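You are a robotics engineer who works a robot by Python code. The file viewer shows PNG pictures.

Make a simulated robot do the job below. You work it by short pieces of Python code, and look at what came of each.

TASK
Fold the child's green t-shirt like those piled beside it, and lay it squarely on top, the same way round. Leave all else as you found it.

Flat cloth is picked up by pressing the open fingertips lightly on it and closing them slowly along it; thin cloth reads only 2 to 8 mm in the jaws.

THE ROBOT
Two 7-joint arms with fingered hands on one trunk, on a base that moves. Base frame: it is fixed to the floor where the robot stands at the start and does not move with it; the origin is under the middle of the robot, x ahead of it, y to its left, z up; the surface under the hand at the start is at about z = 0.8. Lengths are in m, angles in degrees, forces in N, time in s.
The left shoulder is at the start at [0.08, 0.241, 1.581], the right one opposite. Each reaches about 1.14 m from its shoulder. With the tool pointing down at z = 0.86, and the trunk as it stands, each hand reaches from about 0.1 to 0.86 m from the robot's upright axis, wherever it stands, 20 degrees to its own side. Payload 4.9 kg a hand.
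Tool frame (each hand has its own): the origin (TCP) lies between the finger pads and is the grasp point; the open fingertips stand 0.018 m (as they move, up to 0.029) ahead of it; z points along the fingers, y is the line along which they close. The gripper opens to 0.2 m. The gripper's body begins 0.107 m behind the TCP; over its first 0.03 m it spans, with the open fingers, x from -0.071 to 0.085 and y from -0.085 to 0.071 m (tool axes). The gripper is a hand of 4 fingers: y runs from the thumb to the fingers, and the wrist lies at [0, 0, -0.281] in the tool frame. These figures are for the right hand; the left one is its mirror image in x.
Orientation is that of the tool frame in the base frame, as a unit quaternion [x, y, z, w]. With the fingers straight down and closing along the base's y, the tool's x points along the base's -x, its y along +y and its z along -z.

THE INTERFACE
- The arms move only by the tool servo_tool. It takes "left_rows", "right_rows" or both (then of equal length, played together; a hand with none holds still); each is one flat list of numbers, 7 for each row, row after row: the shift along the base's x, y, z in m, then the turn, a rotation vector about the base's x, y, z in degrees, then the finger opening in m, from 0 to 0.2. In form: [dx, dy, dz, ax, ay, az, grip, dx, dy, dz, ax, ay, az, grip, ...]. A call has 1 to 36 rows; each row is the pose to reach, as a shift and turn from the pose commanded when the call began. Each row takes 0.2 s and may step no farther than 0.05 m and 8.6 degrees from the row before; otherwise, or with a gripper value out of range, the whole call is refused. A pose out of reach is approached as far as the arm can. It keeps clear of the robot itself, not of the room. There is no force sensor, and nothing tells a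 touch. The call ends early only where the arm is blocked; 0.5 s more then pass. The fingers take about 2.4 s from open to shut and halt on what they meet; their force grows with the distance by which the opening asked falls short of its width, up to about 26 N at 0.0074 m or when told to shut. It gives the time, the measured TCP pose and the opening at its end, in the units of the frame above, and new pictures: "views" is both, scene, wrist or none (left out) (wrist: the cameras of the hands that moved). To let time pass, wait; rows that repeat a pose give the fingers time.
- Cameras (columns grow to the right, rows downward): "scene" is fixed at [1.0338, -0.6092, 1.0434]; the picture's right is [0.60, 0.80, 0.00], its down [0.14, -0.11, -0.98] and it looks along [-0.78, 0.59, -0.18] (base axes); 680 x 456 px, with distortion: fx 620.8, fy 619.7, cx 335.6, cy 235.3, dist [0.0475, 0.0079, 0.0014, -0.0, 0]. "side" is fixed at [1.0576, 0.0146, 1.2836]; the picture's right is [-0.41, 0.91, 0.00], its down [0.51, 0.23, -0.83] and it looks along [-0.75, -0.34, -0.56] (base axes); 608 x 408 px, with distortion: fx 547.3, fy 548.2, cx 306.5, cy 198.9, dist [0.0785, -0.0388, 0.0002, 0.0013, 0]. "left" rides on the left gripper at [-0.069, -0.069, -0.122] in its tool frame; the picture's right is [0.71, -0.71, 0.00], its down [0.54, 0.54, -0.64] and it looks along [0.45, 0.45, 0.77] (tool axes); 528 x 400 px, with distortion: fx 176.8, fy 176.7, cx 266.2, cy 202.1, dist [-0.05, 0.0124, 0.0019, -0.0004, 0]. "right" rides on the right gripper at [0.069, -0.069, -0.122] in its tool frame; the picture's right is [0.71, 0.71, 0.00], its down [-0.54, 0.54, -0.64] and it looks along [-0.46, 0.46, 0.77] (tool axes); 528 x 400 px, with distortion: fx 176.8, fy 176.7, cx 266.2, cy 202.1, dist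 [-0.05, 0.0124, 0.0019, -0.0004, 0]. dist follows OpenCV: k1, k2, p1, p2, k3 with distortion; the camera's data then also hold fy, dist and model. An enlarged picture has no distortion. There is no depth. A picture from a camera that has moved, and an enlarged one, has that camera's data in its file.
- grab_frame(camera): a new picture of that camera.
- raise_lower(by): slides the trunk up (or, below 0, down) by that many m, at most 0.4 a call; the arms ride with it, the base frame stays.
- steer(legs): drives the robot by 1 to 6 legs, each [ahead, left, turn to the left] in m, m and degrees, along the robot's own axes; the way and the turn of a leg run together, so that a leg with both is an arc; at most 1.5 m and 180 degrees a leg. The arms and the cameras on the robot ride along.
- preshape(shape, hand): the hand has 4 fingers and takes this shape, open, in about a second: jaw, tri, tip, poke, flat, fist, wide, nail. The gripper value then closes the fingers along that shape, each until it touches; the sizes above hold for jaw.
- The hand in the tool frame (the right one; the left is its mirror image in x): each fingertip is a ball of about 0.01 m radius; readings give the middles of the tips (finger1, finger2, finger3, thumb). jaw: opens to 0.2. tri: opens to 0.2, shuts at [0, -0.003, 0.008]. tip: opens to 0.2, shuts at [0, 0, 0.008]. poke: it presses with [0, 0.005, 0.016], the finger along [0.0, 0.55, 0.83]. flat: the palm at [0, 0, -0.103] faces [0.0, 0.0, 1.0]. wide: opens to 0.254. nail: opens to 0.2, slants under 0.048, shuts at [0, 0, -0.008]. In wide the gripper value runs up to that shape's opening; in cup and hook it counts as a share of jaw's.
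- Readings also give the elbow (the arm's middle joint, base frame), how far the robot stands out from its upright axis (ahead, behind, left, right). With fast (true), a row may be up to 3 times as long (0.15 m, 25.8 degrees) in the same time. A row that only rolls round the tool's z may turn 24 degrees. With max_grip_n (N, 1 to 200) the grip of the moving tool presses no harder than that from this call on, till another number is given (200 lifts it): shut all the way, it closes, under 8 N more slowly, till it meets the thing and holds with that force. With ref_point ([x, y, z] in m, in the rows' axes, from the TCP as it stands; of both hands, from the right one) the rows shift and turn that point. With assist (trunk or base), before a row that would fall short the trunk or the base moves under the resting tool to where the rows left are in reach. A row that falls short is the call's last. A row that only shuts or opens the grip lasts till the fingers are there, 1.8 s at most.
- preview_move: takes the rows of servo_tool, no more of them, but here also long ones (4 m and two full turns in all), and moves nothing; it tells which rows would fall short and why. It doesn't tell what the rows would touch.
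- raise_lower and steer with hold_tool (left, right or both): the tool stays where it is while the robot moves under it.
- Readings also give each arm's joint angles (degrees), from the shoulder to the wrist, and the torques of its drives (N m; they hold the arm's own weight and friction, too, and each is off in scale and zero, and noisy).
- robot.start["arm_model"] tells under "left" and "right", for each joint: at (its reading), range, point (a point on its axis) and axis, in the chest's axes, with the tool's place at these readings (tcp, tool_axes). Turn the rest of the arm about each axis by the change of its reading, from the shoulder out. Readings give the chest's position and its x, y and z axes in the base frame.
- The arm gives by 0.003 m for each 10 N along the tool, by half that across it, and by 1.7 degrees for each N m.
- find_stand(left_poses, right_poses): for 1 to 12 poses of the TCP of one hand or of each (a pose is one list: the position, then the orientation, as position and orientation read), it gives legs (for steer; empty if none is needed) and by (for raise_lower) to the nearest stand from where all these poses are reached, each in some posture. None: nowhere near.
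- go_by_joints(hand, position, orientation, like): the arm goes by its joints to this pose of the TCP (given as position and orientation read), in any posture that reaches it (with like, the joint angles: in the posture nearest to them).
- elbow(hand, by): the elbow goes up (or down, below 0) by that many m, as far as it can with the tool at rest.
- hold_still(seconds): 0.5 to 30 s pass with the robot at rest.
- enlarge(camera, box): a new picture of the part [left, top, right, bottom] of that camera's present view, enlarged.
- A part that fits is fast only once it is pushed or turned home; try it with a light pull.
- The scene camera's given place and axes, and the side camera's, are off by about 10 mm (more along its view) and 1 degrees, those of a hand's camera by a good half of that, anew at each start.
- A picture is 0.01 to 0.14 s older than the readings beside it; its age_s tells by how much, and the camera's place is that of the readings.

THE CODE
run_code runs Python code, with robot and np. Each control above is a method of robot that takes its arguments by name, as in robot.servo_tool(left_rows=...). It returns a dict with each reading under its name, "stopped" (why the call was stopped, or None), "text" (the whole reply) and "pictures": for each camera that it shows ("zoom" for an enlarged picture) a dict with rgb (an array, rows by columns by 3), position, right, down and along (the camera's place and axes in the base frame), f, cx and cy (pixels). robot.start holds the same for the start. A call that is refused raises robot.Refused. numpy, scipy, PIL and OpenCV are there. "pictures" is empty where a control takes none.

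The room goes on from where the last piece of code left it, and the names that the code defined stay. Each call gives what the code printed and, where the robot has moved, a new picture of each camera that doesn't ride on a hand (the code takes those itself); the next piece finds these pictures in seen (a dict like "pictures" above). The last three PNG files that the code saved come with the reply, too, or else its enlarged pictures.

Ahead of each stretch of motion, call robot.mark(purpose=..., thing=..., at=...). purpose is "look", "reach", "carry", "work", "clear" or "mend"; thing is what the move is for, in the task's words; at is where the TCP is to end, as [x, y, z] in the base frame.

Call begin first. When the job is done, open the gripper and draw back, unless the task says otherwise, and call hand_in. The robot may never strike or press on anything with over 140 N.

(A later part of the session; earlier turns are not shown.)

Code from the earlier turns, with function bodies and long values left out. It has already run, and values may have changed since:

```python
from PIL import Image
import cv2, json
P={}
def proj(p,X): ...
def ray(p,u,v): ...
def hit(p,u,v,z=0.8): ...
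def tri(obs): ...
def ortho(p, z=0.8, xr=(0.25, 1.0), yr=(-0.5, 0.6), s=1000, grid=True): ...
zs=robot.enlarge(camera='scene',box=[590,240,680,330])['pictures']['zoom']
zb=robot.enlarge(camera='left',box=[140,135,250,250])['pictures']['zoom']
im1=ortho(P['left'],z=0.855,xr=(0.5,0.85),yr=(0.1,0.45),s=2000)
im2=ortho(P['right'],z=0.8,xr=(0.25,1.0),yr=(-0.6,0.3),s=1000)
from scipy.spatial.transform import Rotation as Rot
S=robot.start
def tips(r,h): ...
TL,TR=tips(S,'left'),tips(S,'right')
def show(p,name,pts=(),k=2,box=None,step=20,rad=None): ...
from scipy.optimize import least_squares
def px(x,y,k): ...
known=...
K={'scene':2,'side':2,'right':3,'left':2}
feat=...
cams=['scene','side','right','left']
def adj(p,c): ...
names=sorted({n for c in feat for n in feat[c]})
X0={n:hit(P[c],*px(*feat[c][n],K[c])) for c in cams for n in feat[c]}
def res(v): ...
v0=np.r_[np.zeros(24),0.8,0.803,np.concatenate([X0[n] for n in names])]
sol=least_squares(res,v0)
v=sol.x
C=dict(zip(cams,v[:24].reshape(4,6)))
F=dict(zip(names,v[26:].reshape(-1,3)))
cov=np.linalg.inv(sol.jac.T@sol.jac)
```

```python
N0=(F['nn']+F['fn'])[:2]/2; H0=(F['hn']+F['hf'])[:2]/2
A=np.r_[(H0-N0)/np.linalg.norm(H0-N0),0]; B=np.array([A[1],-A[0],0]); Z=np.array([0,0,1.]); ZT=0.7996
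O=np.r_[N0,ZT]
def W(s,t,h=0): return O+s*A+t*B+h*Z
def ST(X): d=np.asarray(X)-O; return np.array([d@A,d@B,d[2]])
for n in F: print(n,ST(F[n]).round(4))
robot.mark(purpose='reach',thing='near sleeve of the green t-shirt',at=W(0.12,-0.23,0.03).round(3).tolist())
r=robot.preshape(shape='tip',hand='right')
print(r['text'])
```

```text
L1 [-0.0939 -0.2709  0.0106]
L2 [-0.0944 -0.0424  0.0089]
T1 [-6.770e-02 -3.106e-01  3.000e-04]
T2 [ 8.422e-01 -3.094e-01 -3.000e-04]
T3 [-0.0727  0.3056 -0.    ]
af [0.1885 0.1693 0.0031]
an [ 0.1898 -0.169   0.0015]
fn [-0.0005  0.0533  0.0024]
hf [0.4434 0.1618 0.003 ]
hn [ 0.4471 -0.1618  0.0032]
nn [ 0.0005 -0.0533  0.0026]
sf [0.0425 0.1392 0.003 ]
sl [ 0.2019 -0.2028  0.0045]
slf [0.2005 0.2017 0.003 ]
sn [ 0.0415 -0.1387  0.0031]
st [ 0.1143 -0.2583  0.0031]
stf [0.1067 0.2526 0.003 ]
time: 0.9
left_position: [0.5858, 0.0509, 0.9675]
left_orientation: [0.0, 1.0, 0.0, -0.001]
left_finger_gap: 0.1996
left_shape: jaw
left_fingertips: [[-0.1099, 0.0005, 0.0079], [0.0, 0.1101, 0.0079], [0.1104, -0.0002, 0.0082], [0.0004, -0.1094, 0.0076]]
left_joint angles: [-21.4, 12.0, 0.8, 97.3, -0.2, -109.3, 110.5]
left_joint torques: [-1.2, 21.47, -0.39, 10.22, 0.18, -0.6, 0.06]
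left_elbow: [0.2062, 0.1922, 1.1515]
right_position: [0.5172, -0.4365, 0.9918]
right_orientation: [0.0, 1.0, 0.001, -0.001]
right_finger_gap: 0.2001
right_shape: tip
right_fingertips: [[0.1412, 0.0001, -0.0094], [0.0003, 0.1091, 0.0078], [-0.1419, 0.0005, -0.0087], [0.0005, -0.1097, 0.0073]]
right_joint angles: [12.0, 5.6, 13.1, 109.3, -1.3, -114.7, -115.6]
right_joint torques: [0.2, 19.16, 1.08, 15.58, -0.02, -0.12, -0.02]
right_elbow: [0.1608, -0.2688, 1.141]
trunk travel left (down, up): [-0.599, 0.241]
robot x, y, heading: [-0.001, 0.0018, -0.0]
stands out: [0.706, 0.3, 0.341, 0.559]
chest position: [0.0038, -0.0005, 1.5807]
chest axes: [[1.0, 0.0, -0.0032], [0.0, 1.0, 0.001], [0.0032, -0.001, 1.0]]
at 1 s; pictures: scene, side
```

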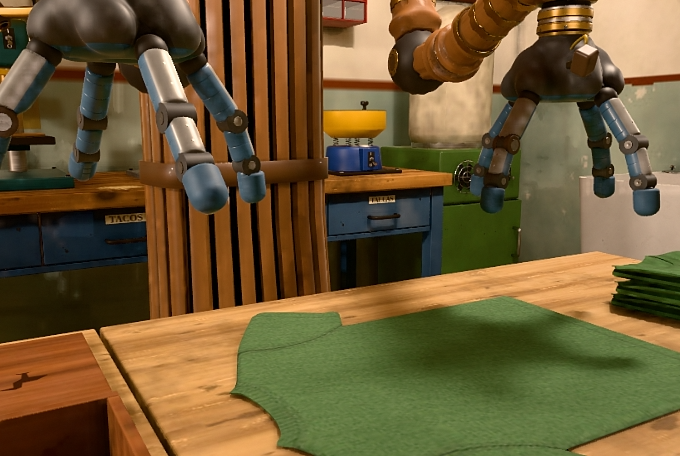

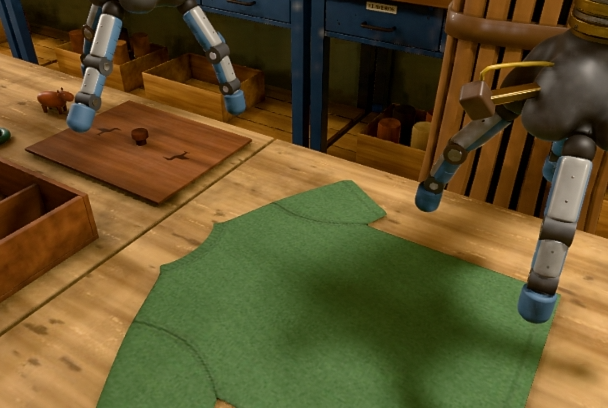

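```python
q1=robot.enlarge(camera='scene',box=[500,380,620,456])['pictures']['zoom']
q2=robot.enlarge(camera='scene',box=[215,370,335,450])['pictures']['zoom']
q3=robot.enlarge(camera='side',box=[300,165,410,240])['pictures']['zoom']
```

```text
at 1 s; pictures: 013_zoom.png, 014_zoom.png, 015_zoom.png
```

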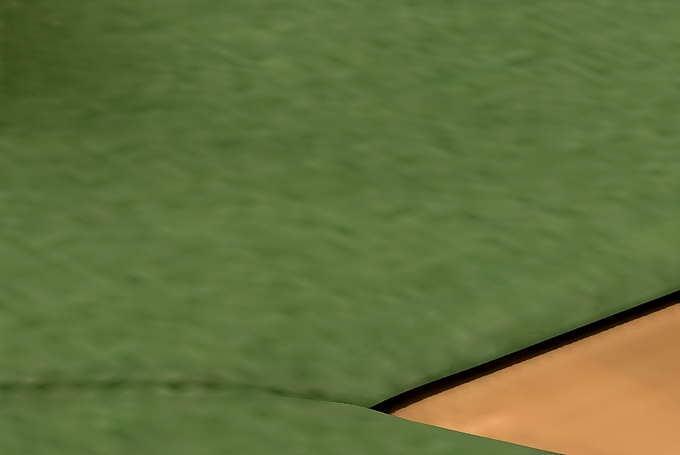

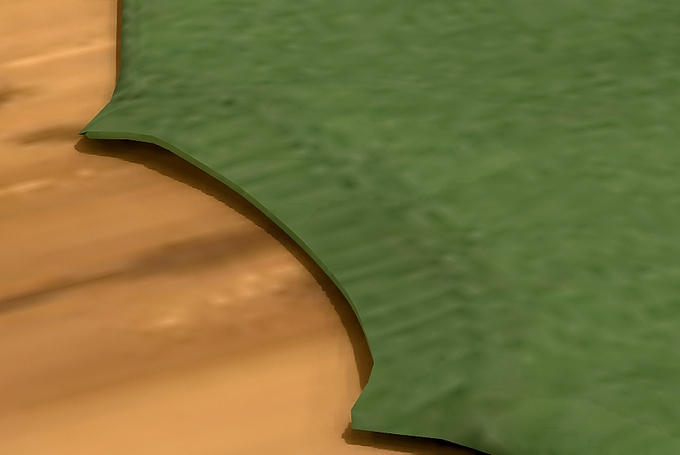

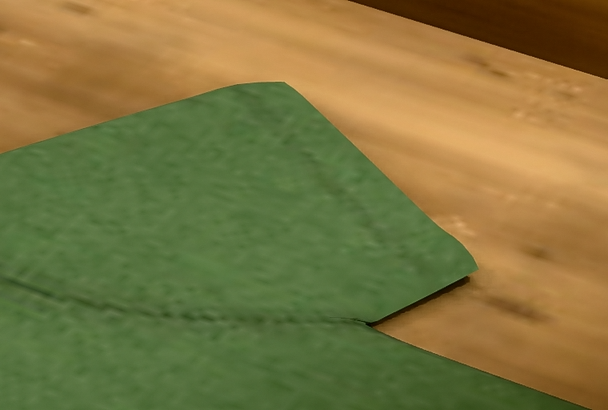

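```python
from scipy.spatial.transform import Slerp
from scipy.interpolate import PchipInterpolator
R0=Rot.from_quat([0,1,0,0])
YA=np.degrees(np.arctan2(A[1],A[0]))-90   # yaw that puts tool y along the shirt's axis
def ori(yaw,lean=None):
    R=Rot.from_euler('z',yaw,degrees=True)*R0
    if lean is not None:   # lean: horizontal vector, degrees, toward which the wrist leans
        R=Rot.from_rotvec(np.radians(np.cross(Z,lean)))*R
    return R
cmd={h:[np.array(r[h+'_position']),Rot.from_quat(r[h+'_orientation']),0.2] for h in('left','right')}
def rows(h,traj):
    p0,Q0,_=cmd[h]; out=[]
    for p,Q,g in traj: out+=list(np.asarray(p)-p0)+list(np.degrees((Q*Q0.inv()).as_rotvec()))+[float(np.clip(g,0,0.2))]
    return [round(float(x),5) for x in out]
def path(way,n,ease=True,ts=None):
    # way: list of (p,R,g); smooth through them, n rows
    Pp=np.array([w[0] for w in way]); G=np.array([w[2] for w in way])
    if ts is None:
        d=[max(np.linalg.norm(Pp[i+1]-Pp[i]),(way[i+1][1]*way[i][1].inv()).magnitude()*0.33,1e-4) for i in range(len(way)-1)]
        ts=np.r_[0,np.cumsum(d)]
    ts=np.array(ts,float)/ts[-1]
    u=np.arange(1,n+1)/n
    if ease: u=0.5*u+0.5*(u*u*(3-2*u))
    u=np.clip(u,0,1)
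    f=PchipInterpolator(ts,Pp);g=PchipInterpolator(ts,G);sl=Slerp(ts,Rot.concatenate([w[1] for w in way]))
    return [(f(x),sl(x),float(g(x))) for x in u]
def steps(h,traj):
    t=[cmd[h]]+list(traj)
    return round(max(np.linalg.norm(t[i+1][0]-t[i][0]) for i in range(len(traj))),4),round(max(np.degrees((t[i+1][1]*t[i][1].inv()).magnitude()) for i in range(len(traj))),1)
def prev(L=None,R=None):
    k={}
    if L: k['left_rows']=rows('left',L)
    if R: k['right_rows']=rows('right',R)
    print(robot.preview_move(**k)['text'])
def status(r):
    print('t',r['time'],'stopped',r['stopped'])
    for h in('left','right'):
        p=np.array(r[h+'_position'])
        print(h,p,'st',ST(p).round(4),'err',((p-cmd[h][0])*1000).round(1),'ang',round(np.degrees((Rot.from_quat(r[h+'_orientation'])*cmd[h][1].inv()).magnitude()),1),'gap',r[h+'_finger_gap'])
        print('  tips',r[h+'_fingertips'],'tipz',(tips(r,h)[:,2]-ZT).round(4)); print('  q',r[h+'_joint angles'],'tq',r[h+'_joint torques'],'elb',r[h+'_elbow'])
def go(L=None,R=None,**kw):
    global last
    k={}
    if L: k['left_rows']=rows('left',L)
    if R: k['right_rows']=rows('right',R)
    r=robot.servo_tool(**k,**kw)
    if L: cmd['left']=list(L[-1])
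    if R: cmd['right']=list(R[-1])
    last=r; status(r)
    if r['stopped']: print(r['text'])
    return r
def handcam(p,h,r):
    # calibrated correction carried in the tool frame
    Rs=Rot.from_quat(S[h+'_orientation']); Rn=Rot.from_quat(r[h+'_orientation']); D=Rn*Rs.inv()
    return adj(p,np.r_[D.apply(C[h][:3]),D.apply(C[h][3:])])
def cam(c,r=None):
    r=robot.grab_frame(camera=c); p=r['pictures'][c]
    return handcam(p,c,last) if c in('left','right') else adj(p,C[c])
def zoom(c,box):
    p=robot.enlarge(camera=c,box=box)['pictures']['zoom']
    return handcam(p,c,last) if c in('left','right') else adj(p,C[c])
last=r
# fold 1 key poses
cuff=np.array([0.2019-0.112,-0.2028+0.256]);cuff/=np.linalg.norm(cuff);cin=np.array([-cuff[1],cuff[0]])
cR=np.array([0.112,-0.256])+cuff*0.042+cin*0.013; print(cR,np.degrees(np.arctan2(cuff[1],cuff[0])))
yR=YA-30.6
Lk=[(W(0.407,-0.149,0.06),ori(YA),0.035),(W(0.407,-0.149,0.023),ori(YA),0.035),(W(0.397,-0.089,0.075),ori(YA,B*5),0),(W(0.397,-0.035,0.045),ori(YA,B*12),0)]
Rk=[(W(*cR,0.06),ori(yR),0.035),(W(*cR,0.023),ori(yR),0.035),(W(cR[0],-0.089,0.14),ori(YA,B*5),0),(W(cR[0],0.045,0.05),ori(YA+25,B*12),0)]
prev(Lk,Rk)
```

```text
[ 0.14152469 -0.22342251] 30.615715526120624
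every row is in reach
left fingertips at the last pose, as now bent (base frame): [[0.707, 0.016, 0.814], [0.614, 0.138, 0.837], [0.493, 0.043, 0.859], [0.586, -0.08, 0.837]]
right fingertips at the last pose, as now bent (base frame): [[0.52, -0.279, 0.887], [0.616, -0.131, 0.853], [0.785, -0.191, 0.834], [0.682, -0.339, 0.834]]
at 1 s; pictures: scene, side
```

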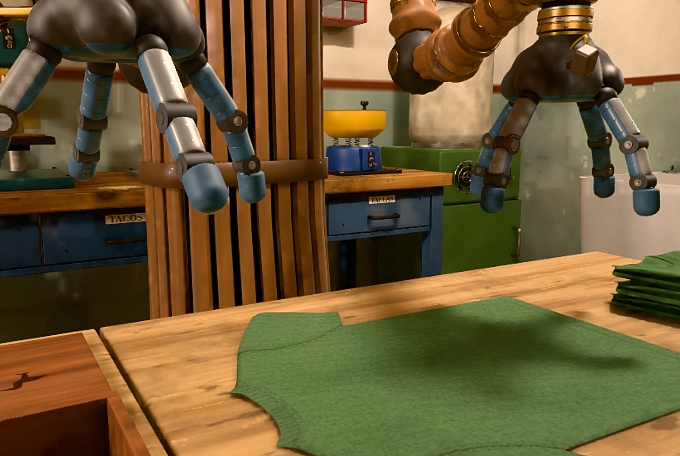

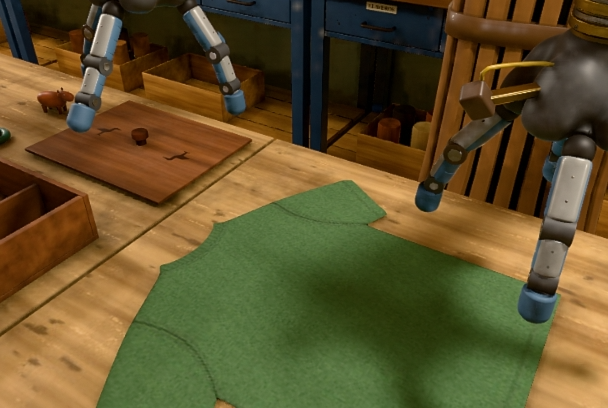

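```python
robot.mark(purpose='reach',thing='near sleeve and hem corner of the green t-shirt',at=W(0.407,-0.149,0.05).round(3).tolist())
r=robot.preshape(shape='tip',hand='left'); last=r
L=path([tuple(cmd['left']),(W(0.41,-0.11,0.15),ori(YA),0.07)],8)
R=path([tuple(cmd['right']),(W(0.115,-0.205,0.14),ori(yR+5),0.07)],8)
print(steps('left',L),steps('right',R))
r=go(L,R)
pl=cam('left')
Image.fromarray(pl['rgb']).resize((1056,800),Image.LANCZOS).save('a.png')
Image.fromarray(ortho(pl,z=0.85,xr=(0.5,0.85),yr=(0.1,0.45),s=2000)).save('b.png')
```

```text
(np.float64(0.009), np.float64(1.1)) (np.float64(0.0375), np.float64(5.1))
t 4.8 stopped None
left [0.5291 0.0502 0.9511] st [ 0.4095 -0.1113  0.1515] err [-1.4 -0.3  1.5] ang 0.2 gap 0.0719
  tips [[-0.1455, 0.0007, -0.0129], [0.0003, 0.0442, 0.0082], [0.145, 0.0001, -0.0126], [-0.0005, -0.0462, 0.0084]] tipz [0.165  0.1433 0.1635 0.1431]
  q [-22.3, 4.9, -0.8, 103.8, -0.1, -108.4, 106.1] tq [-1.26, 17.53, -0.38, 10.27, 0.14, -0.67, 0.04] elb [0.1552, 0.2106, 1.137]
right [ 0.3968 -0.2276  0.943 ] st [ 0.1174 -0.2079  0.1434] err [-2.6  2.7  3.4] ang 0.3 gap 0.0688
  tips [[0.1432, -0.0001, -0.01], [-0.0002, 0.0336, 0.005], [-0.143, -0.0004, -0.0094], [0.0, -0.0408, 0.0062]] tipz [0.1532 0.1383 0.153  0.1374]
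  q [2.3, -17.0, -3.8, 124.3, -1.4, -107.3, -56.4] tq [0.14, 7.2, 1.3, 15.67, 0.03, -0.24, -0.03] elb [-0.0133, -0.2352, 1.1422]
at 5 s; pictures: scene, side, a.png, b.png
```

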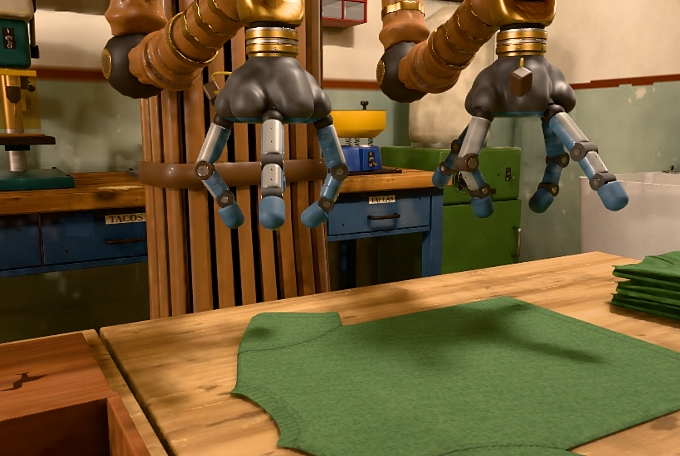

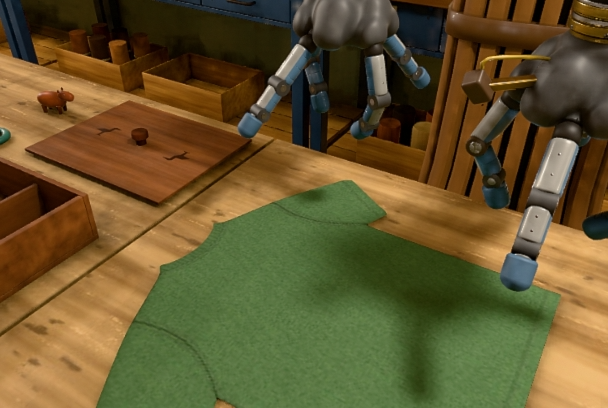

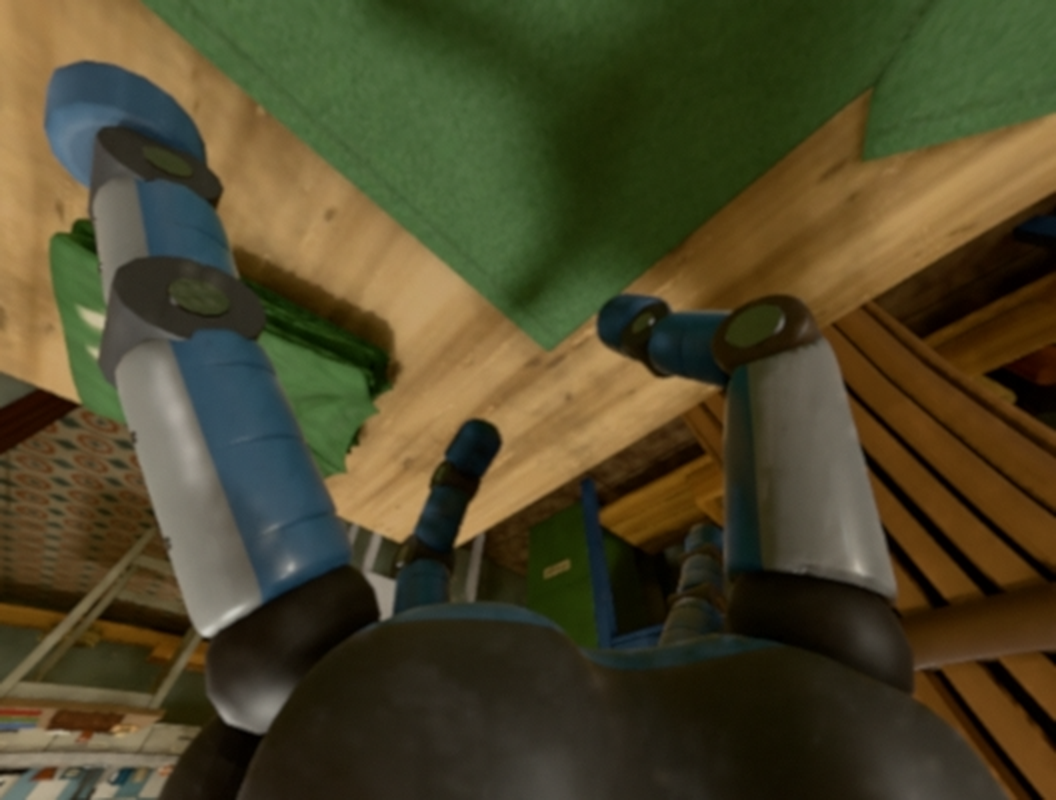

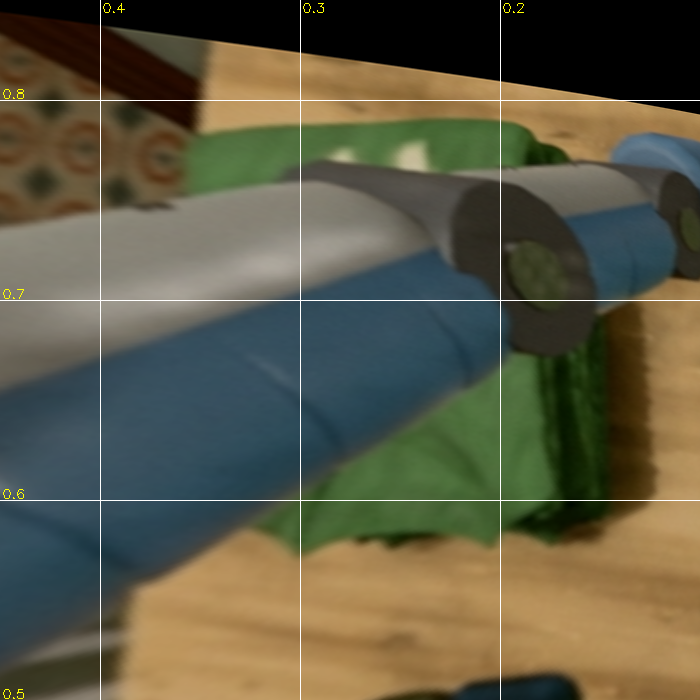

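```python
cL=np.array([0.407,-0.149])
L=path([tuple(cmd['left']),(W(0.407,-0.145,0.07),ori(YA),0.037),(W(*cL,0.035),ori(YA),0.037)],6)
R=path([tuple(cmd['right']),(W(0.139,-0.222,0.07),ori(yR),0.037),(W(*cR,0.035),ori(yR),0.037)],6)
print(steps('left',L),steps('right',R))
r=go(L,R)
pl=cam('left');pr=cam('right')
def below(r,h): 
    T=tips(r,h)[[1,3]].copy(); T[:,2]=ZT+0.003; return list(T)+list(tips(r,h)[[1,3]])
show(pl,'a.png',below(r,'left'),k=3,box=[100,60,430,330]); show(pr,'b.png',below(r,'right'),k=3,box=[100,60,430,330])
```

```text
(np.float64(0.025), np.float64(0.0)) (np.float64(0.0226), np.float64(1.5))
t 6.5 stopped None
left [0.4897 0.0537 0.8362] st [ 0.4081 -0.1508  0.0366] err [-1.7  1.3  1.6] ang 0.2 gap 0.0348
  tips [[-0.1456, 0.0001, -0.0132], [0.0006, 0.027, 0.008], [0.145, 0.0001, -0.0126], [-0.0007, -0.0271, 0.008]] tipz [0.0501 0.0287 0.0489 0.0285]
  q [-22.8, -1.0, -1.8, 94.5, -0.2, -93.3, 107.6] tq [-1.3, 14.08, -0.51, 10.7, 0.2, -0.56, 0.03] elb [0.1133, 0.2277, 1.1303]
right [ 0.3843 -0.2016  0.8391] st [ 0.1416 -0.2235  0.0395] err [-0.1  0.1  4.5] ang 0.3 gap 0.0348
  tips [[0.1393, -0.0003, -0.0063], [-0.0006, 0.0185, 0.0034], [-0.1391, -0.0001, -0.0078], [0.0004, -0.0191, 0.0034]] tipz [0.0454 0.036  0.0477 0.0362]
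  q [1.8, -19.5, -6.7, 111.6, -2.5, -92.3, -47.8] tq [-0.58, 4.6, 0.53, 16.58, -0.02, -0.11, 0.01] elb [-0.0289, -0.2349, 1.1467]
at 6 s; pictures: scene, side, a.png, b.png
```

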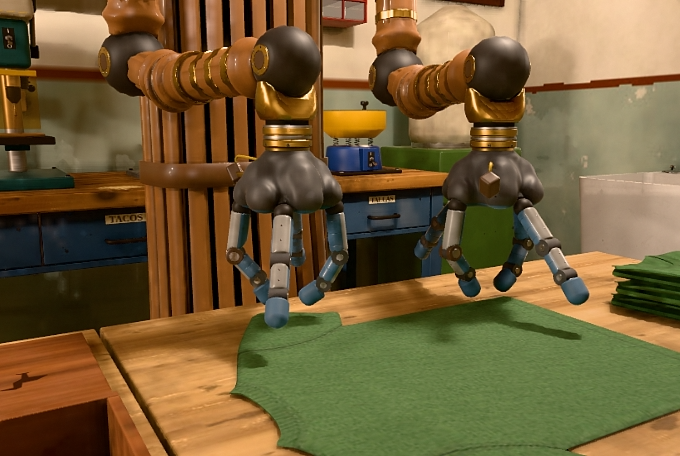

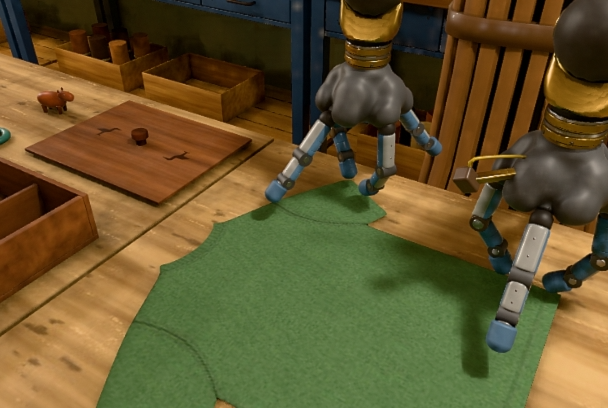

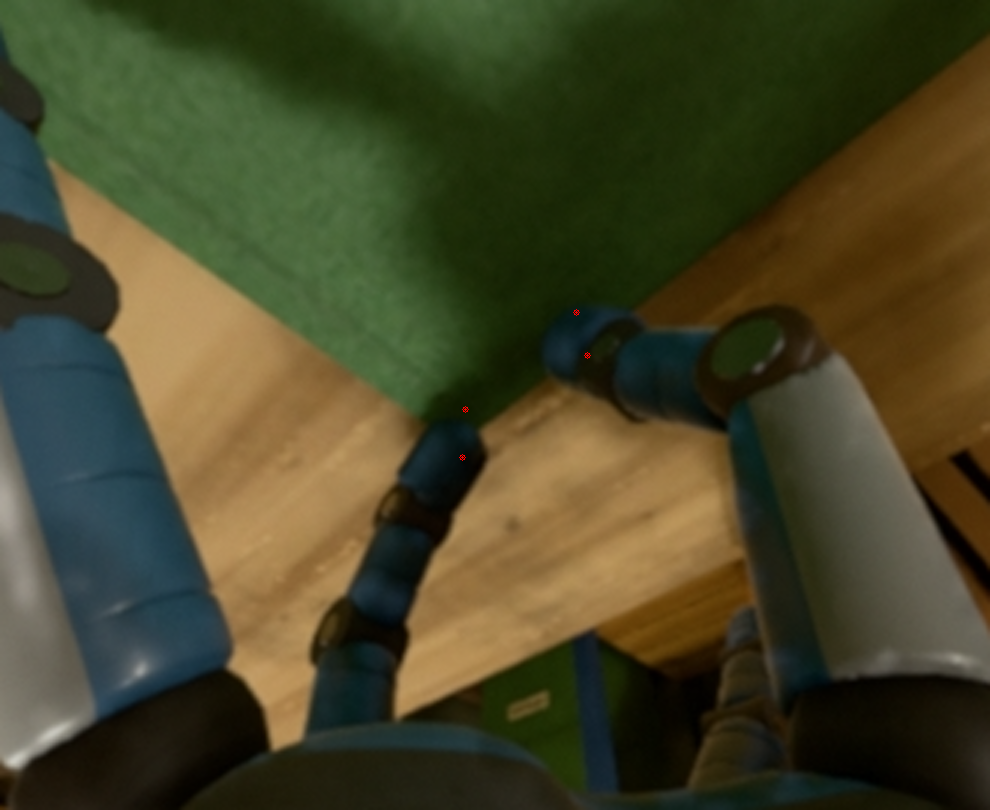

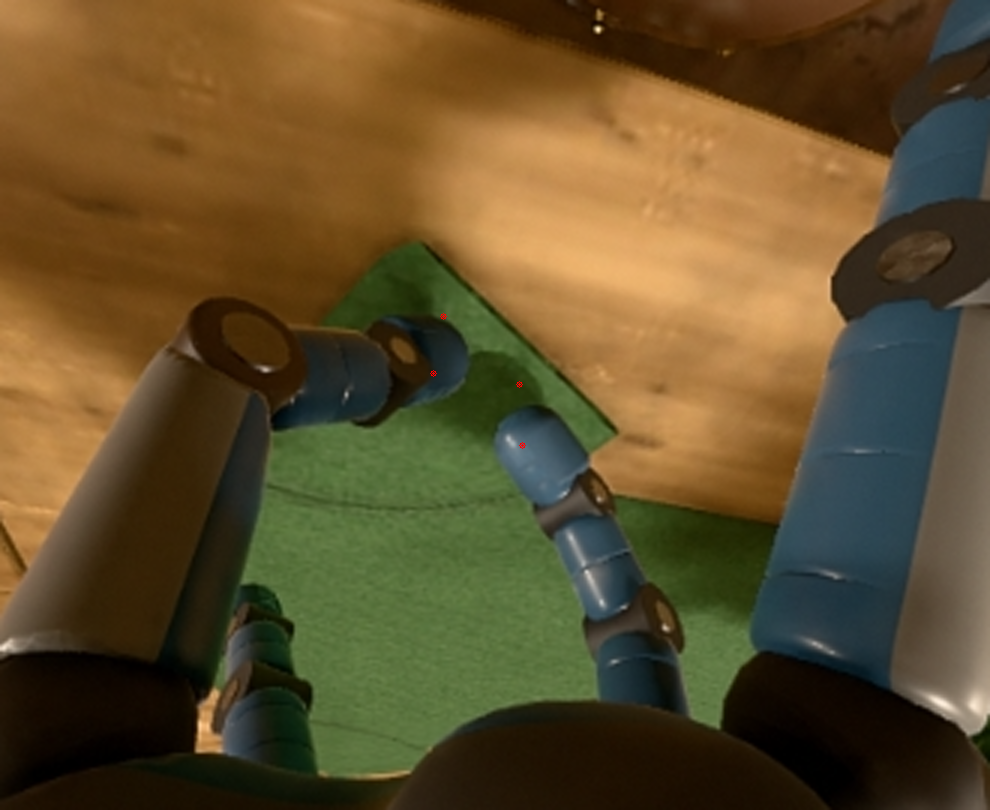

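```python
r2=robot.grab_frame(camera='right'); print(r2['text'])
print(r['text'])
z=zoom('scene',[210,220,370,340]); z_=zoom('scene',[410,220,610,340])
show(z,'a.png',tips(r,'right'),k=1,rad=0.01); show(z_,'b.png',tips(r,'left'),k=1,rad=0.01)
```

```text
taken
time: 6.5
left_position: [0.4897, 0.0537, 0.8362]
left_orientation: [0.062, 0.998, 0.001, 0.001]
left_finger_gap: 0.0348
left_shape: tip
left_fingertips: [[-0.1456, 0.0001, -0.0132], [0.0006, 0.027, 0.008], [0.145, 0.0001, -0.0126], [-0.0007, -0.0271, 0.008]]
left_joint angles: [-22.8, -1.0, -1.8, 94.5, -0.2, -93.3, 107.6]
left_joint torques: [-1.3, 14.08, -0.51, 10.7, 0.2, -0.56, 0.03]
left_elbow: [0.1133, 0.2277, 1.1303]
right_position: [0.3843, -0.2016, 0.8391]
right_orientation: [0.324, 0.946, -0.002, 0.001]
right_finger_gap: 0.0348
right_shape: tip
right_fingertips: [[0.1393, -0.0003, -0.0063], [-0.0006, 0.0185, 0.0034], [-0.1391, -0.0001, -0.0078], [0.0004, -0.0191, 0.0034]]
right_joint angles: [1.8, -19.5, -6.7, 111.6, -2.5, -92.3, -47.8]
right_joint torques: [-0.58, 4.6, 0.53, 16.58, -0.02, -0.11, 0.01]
right_elbow: [-0.0289, -0.2349, 1.1467]
left joints allow a turn about the tool's z of: [280.0, -60.0]
right joints allow a turn about the tool's z of: [50.0, -180.0]
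trunk travel left (down, up): [-0.599, 0.241]
robot x, y, heading: [-0.001, 0.0018, -0.0]
stands out: [0.65, 0.3, 0.343, 0.322]
chest position: [0.0032, -0.0014, 1.5814]
chest axes: [[1.0, 0.0, -0.0019], [0.0, 1.0, 0.0003], [0.0019, -0.0003, 1.0]]
at 6 s; pictures: a.png, b.png
```

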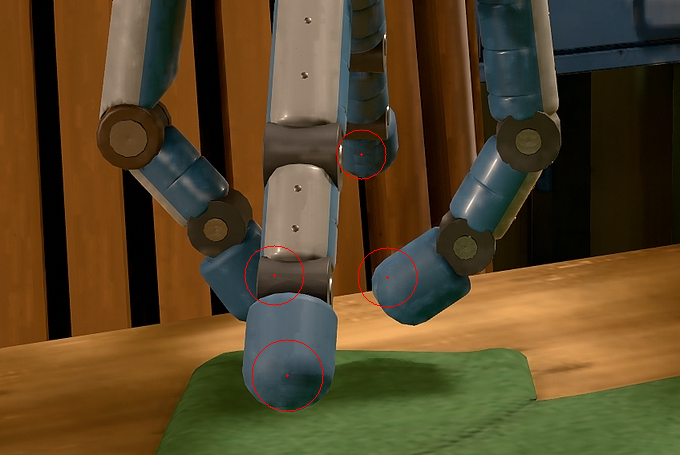

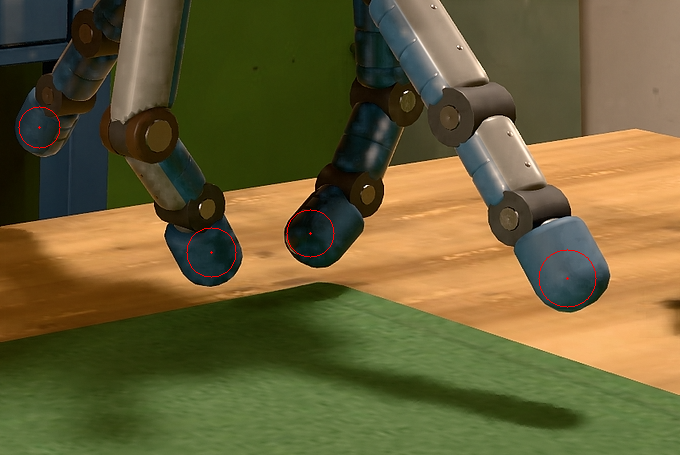

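```python
r=robot.hold_still(seconds=0.5); last=r; status(r)
pr=cam('right'); show(pr,'b.png',below(r,'right'),k=3,box=[100,60,430,330])
```

```text
t 7.0 stopped None
left [0.4899 0.0541 0.8364] st [ 0.4085 -0.1507  0.0368] err [-1.5  1.7  1.8] ang 0.2 gap 0.0363
  tips [[-0.1456, 0.0001, -0.0132], [-0.0008, 0.0279, 0.0077], [0.1456, -0.0004, -0.0131], [-0.0001, -0.0276, 0.0079]] tipz [0.0506 0.0291 0.0493 0.0289]
  q [-22.8, -1.0, -1.8, 94.6, -0.2, -93.3, 107.5] tq [-1.36, 14.26, -0.3, 10.7, 0.15, -0.65, 0.07] elb [0.1104, 0.2322, 1.133]
right [ 0.3844 -0.2015  0.8392] st [ 0.1417 -0.2234  0.0396] err [0.  0.2 4.6] ang 0.2 gap 0.0361
  tips [[0.145, -0.0003, -0.0118], [0.0003, 0.0276, 0.0079], [-0.1454, 0.0006, -0.0116], [0.0004, -0.0276, 0.008]] tipz [0.051  0.0317 0.0516 0.0316]
  q [1.8, -19.5, -6.7, 111.7, -2.5, -92.2, -47.8] tq [0.37, 4.91, 1.0, 16.78, -0.02, -0.18, -0.09] elb [-0.0285, -0.2342, 1.1472]
at 7 s; pictures: scene, side, b.png
```

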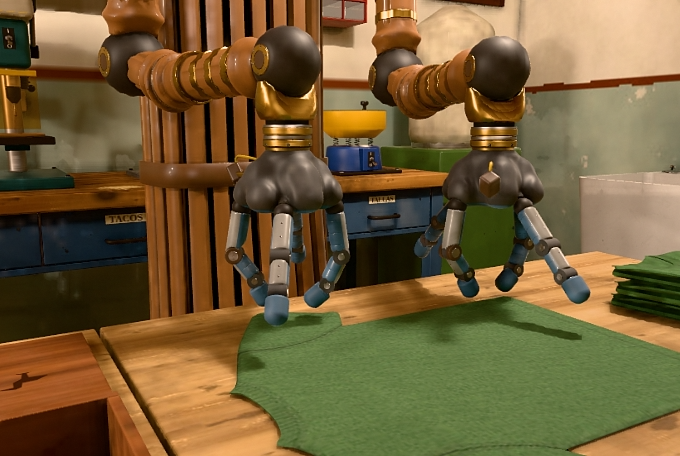

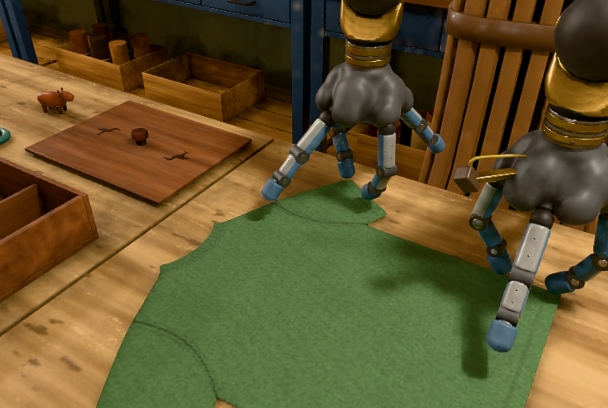

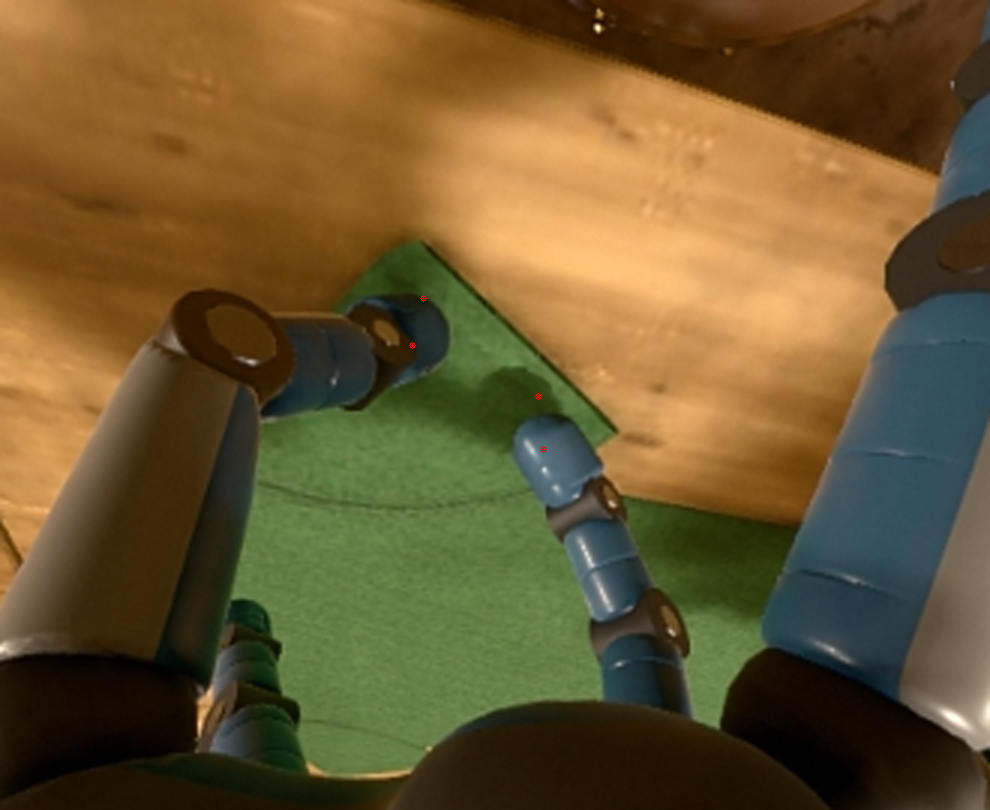

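```python
for h in cmd: cmd[h][0]=np.array(r[h+'_position'])
def hp(p,x,y,k=1,o=(0,0),z=ZT+0.003):
    u,v=px(x,y,k); return ST(hit(p,u+o[0],v+o[1],z)).round(4)
print('cuff',hp(pr,420,241,3,(100,60)),hp(pr,619,433,3,(100,60)),hp(pr,385,251,3,(100,60)),'tips',[ST(t).round(4) for t in tips(r,'right')[[1,3]]])
print('hem',hp(pl,300,335,3,(100,60)),hp(pl,420,413,3,(100,60)),'side',hp(pl,500,410,3,(100,60)),hp(pl,800,178,3,(100,60)),'tips',[ST(t).round(4) for t in tips(r,'left')[[1,3]]])
```

```text
cuff [ 0.1141 -0.2562  0.003 ] [ 0.2015 -0.2005  0.003 ] [ 0.1043 -0.2505  0.003 ] tips [array([ 0.1656, -0.2096,  0.0317]), array([ 0.1181, -0.2378,  0.0316])]
hem [ 0.4503 -0.0915  0.003 ] [ 0.4482 -0.1409  0.003 ] side [ 0.4265 -0.161   0.003 ] [ 0.3104 -0.1622  0.003 ] tips [array([ 0.4364, -0.1499,  0.0291]), array([ 0.3809, -0.1505,  0.0289])]
at 7 s; pictures: none, as the robot has not moved
```

```python
L=path([tuple(cmd['left']),(W(0.4085,-0.150,0.0185),ori(YA),0.037)],3)
R=path([tuple(cmd['right']),(W(0.1415,-0.2238,0.0185),ori(yR),0.037)],3)
r=go(L,R)
def look2(boxL=[150,110,380,280],boxR=[150,110,380,280]):
    a=zoom('left',boxL)['rgb'];b=zoom('right',boxR)['rgb']
    im=np.hstack([a,b]); Image.fromarray((255*(im/255.)**0.75).astype('u1')).save('hands.png')
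look2()
z=zoom('scene',[230,260,350,340]); z_=zoom('scene',[430,250,550,330])
Image.fromarray(np.hstack([z['rgb'],z_['rgb']])).save('a.png')
```

```text
t 8.1 stopped None
left [0.4901 0.0534 0.8202] st [ 0.4078 -0.1504  0.0206] err [-0.5 -0.6  2.1] ang 0.4 gap 0.0375
  tips [[-0.1456, 0.0001, -0.0132], [-0.0003, 0.0276, 0.0073], [0.1456, -0.0004, -0.0131], [-0.0008, -0.0268, 0.0073]] tipz [0.0347 0.0133 0.0328 0.0133]
  q [-22.7, -0.7, -1.9, 91.9, -0.1, -90.9, 107.4] tq [-0.63, 11.97, 0.03, 7.24, 0.02, -0.31, 0.05] elb [0.1142, 0.2273, 1.1334]
right [ 0.3841 -0.2006  0.8196] st [ 0.1426 -0.2238  0.02  ] err [0.1 1.1 1.5] ang 0.4 gap 0.0377
  tips [[0.1453, -0.0001, -0.0131], [-0.0004, 0.0272, 0.0067], [-0.146, -0.0003, -0.0119], [0.0004, -0.0276, 0.008]] tipz [0.0323 0.0132 0.0327 0.0121]
  q [1.7, -19.1, -6.6, 108.6, -2.6, -89.6, -47.6] tq [-0.35, 3.97, 0.58, 12.34, 0.26, 0.03, -0.04] elb [-0.0293, -0.2343, 1.1423]
at 11 s; pictures: scene, side, hands.png, a.png
```

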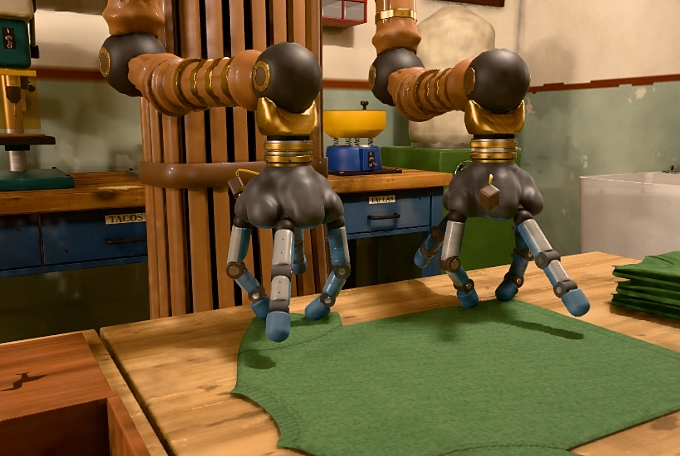

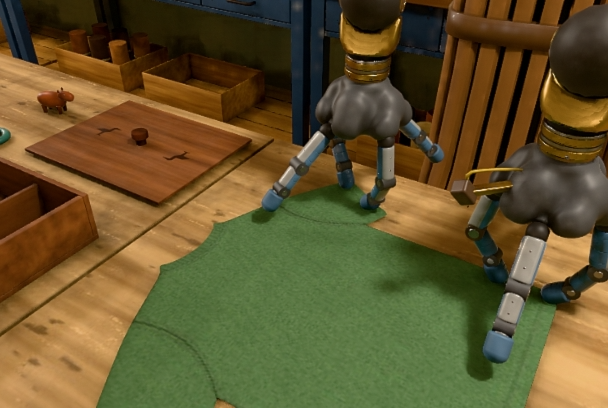

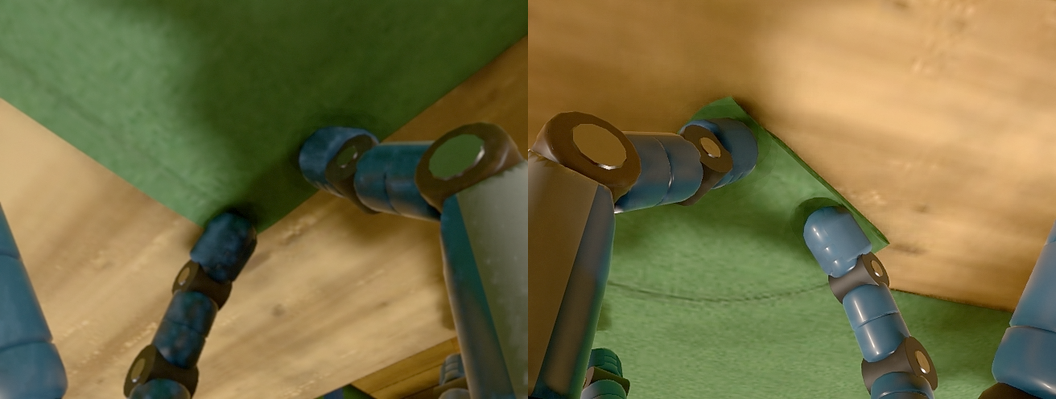

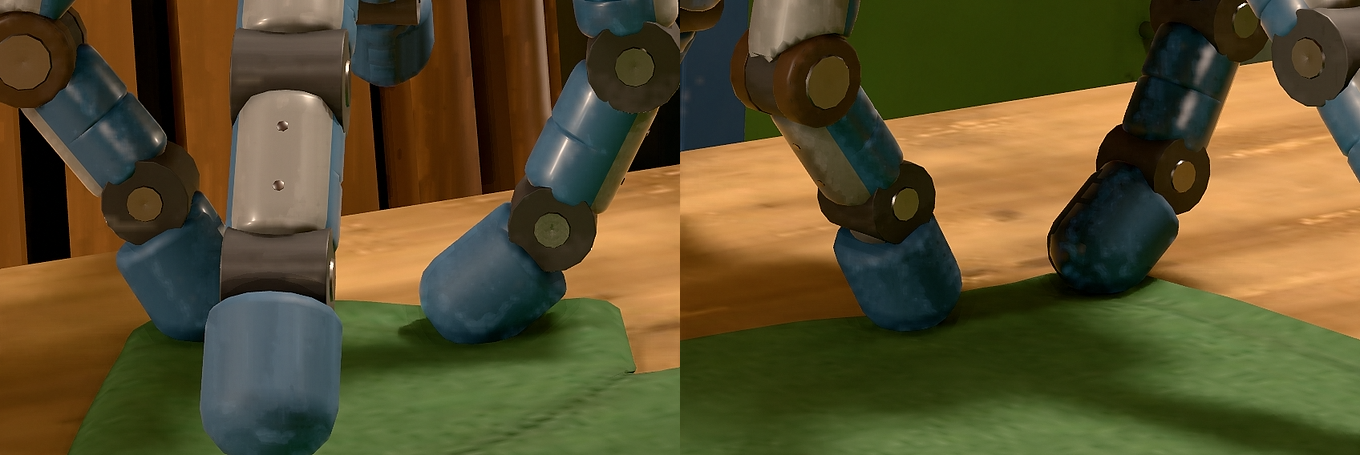

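```python
robot.mark(purpose='work',thing='pinch the near side of the green t-shirt',at=W(0.396,-0.15,0.019).round(3).tolist())
def closing(h,shift,n=8,extra=2):
    p,Q,g=cmd[h]
    t=[(p+np.asarray(shift)*(i/n),Q,g*(1-i/n)) for i in range(1,n+1)]
    return t+[t[-1]]*extra
L=closing('left',-0.012*A); R=closing('right',0.008*(cuff[0]*A+cuff[1]*B))
r=go(L,R)
look2()
z=zoom('scene',[230,260,350,340]); z_=zoom('scene',[430,250,550,330])
Image.fromarray(np.hstack([z['rgb'],z_['rgb']])).save('a.png')
```

```text
t 13.9 stopped None
left [0.4881 0.0415 0.8181] st [ 0.3958 -0.1509  0.0185] err [-1.  -0.6  0. ] ang 0.4 gap 0.0154
  tips [[-0.1162, 0.0005, 0.0063], [0.0002, 0.0066, 0.0023], [0.1159, -0.0005, 0.0062], [0.0002, -0.0115, 0.0051]] tipz [0.0129 0.0162 0.0116 0.0134]
  q [-23.4, -0.4, -2.7, 91.3, -0.2, -90.7, 109.1] tq [-1.23, 13.28, -0.61, 9.75, 0.4, -0.6, 0.03] elb [0.1138, 0.2255, 1.1351]
right [ 0.3879 -0.1958  0.819 ] st [ 0.1478 -0.2207  0.0194] err [-1.  -0.5  0.9] ang 0.5 gap 0.0073
  tips [[0.1152, 0.0007, 0.0063], [0.0011, 0.0037, 0.003], [-0.1146, -0.0003, 0.0058], [0.0001, -0.0091, 0.0061]] tipz [0.0126 0.0164 0.0141 0.0134]
  q [1.5, -18.6, -7.2, 108.1, -2.7, -89.7, -46.7] tq [-0.46, 5.06, 0.84, 14.09, 0.35, 0.29, -0.11] elb [-0.0218, -0.2316, 1.1405]
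at 15 s; pictures: scene, side, hands.png, a.png
```

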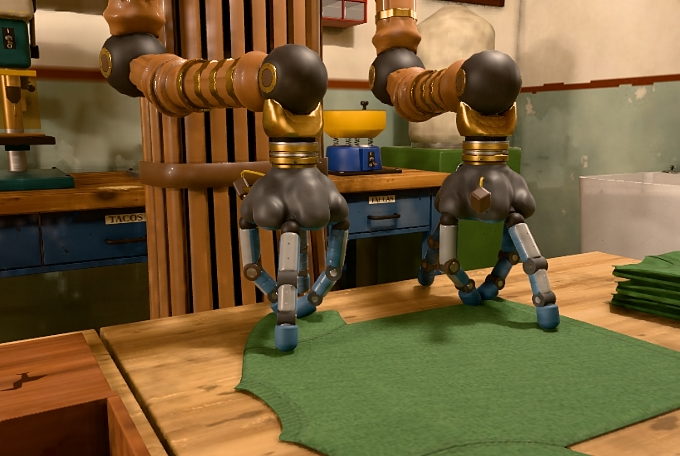

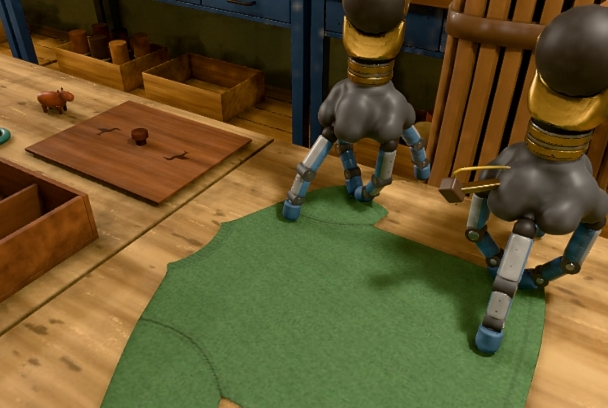

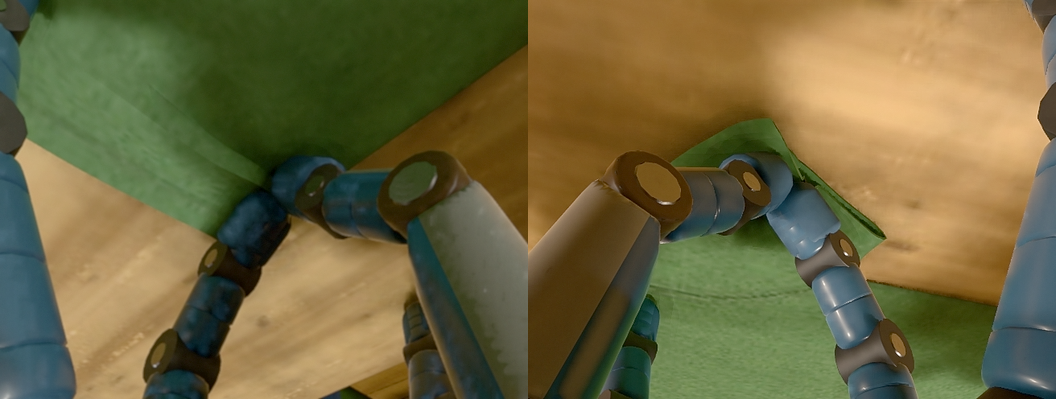

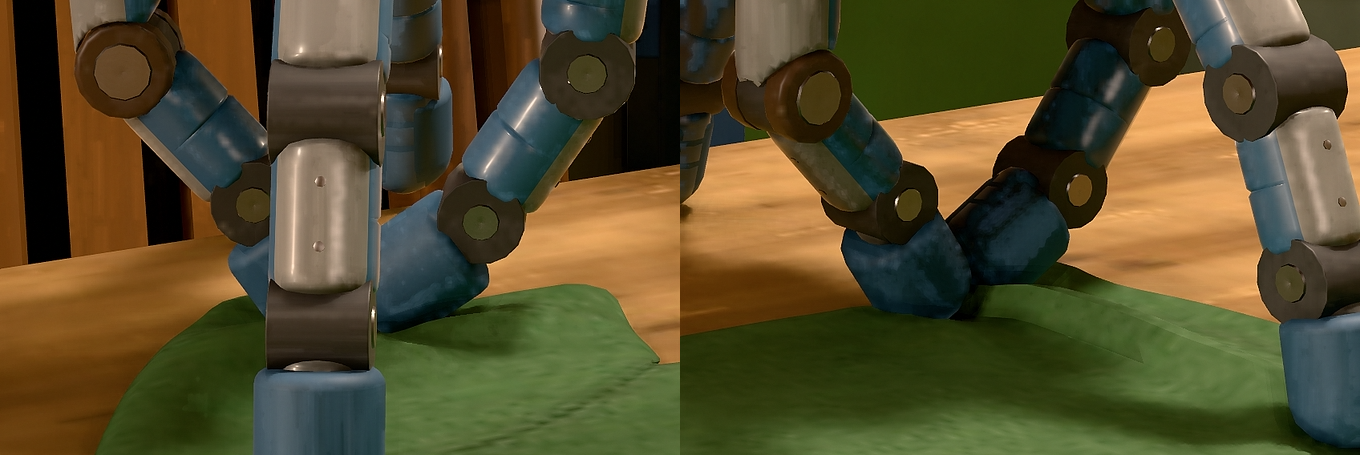

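```python
a=zoom('left',[220,150,320,226]);b=zoom('right',[220,150,320,226])
im=np.hstack([a['rgb'],b['rgb']]); Image.fromarray((255*(im/255.)**0.6).astype('u1')).resize((1584,598),Image.LANCZOS).save('hands.png')
z=zoom('side',[310,160,410,230]); z_=zoom('side',[460,245,560,315])
Image.fromarray((255*(np.hstack([z['rgb'],z_['rgb']])/255.)**0.7).astype('u1')).save('a.png')
```

```text
at 15 s; pictures: hands.png, a.png
```

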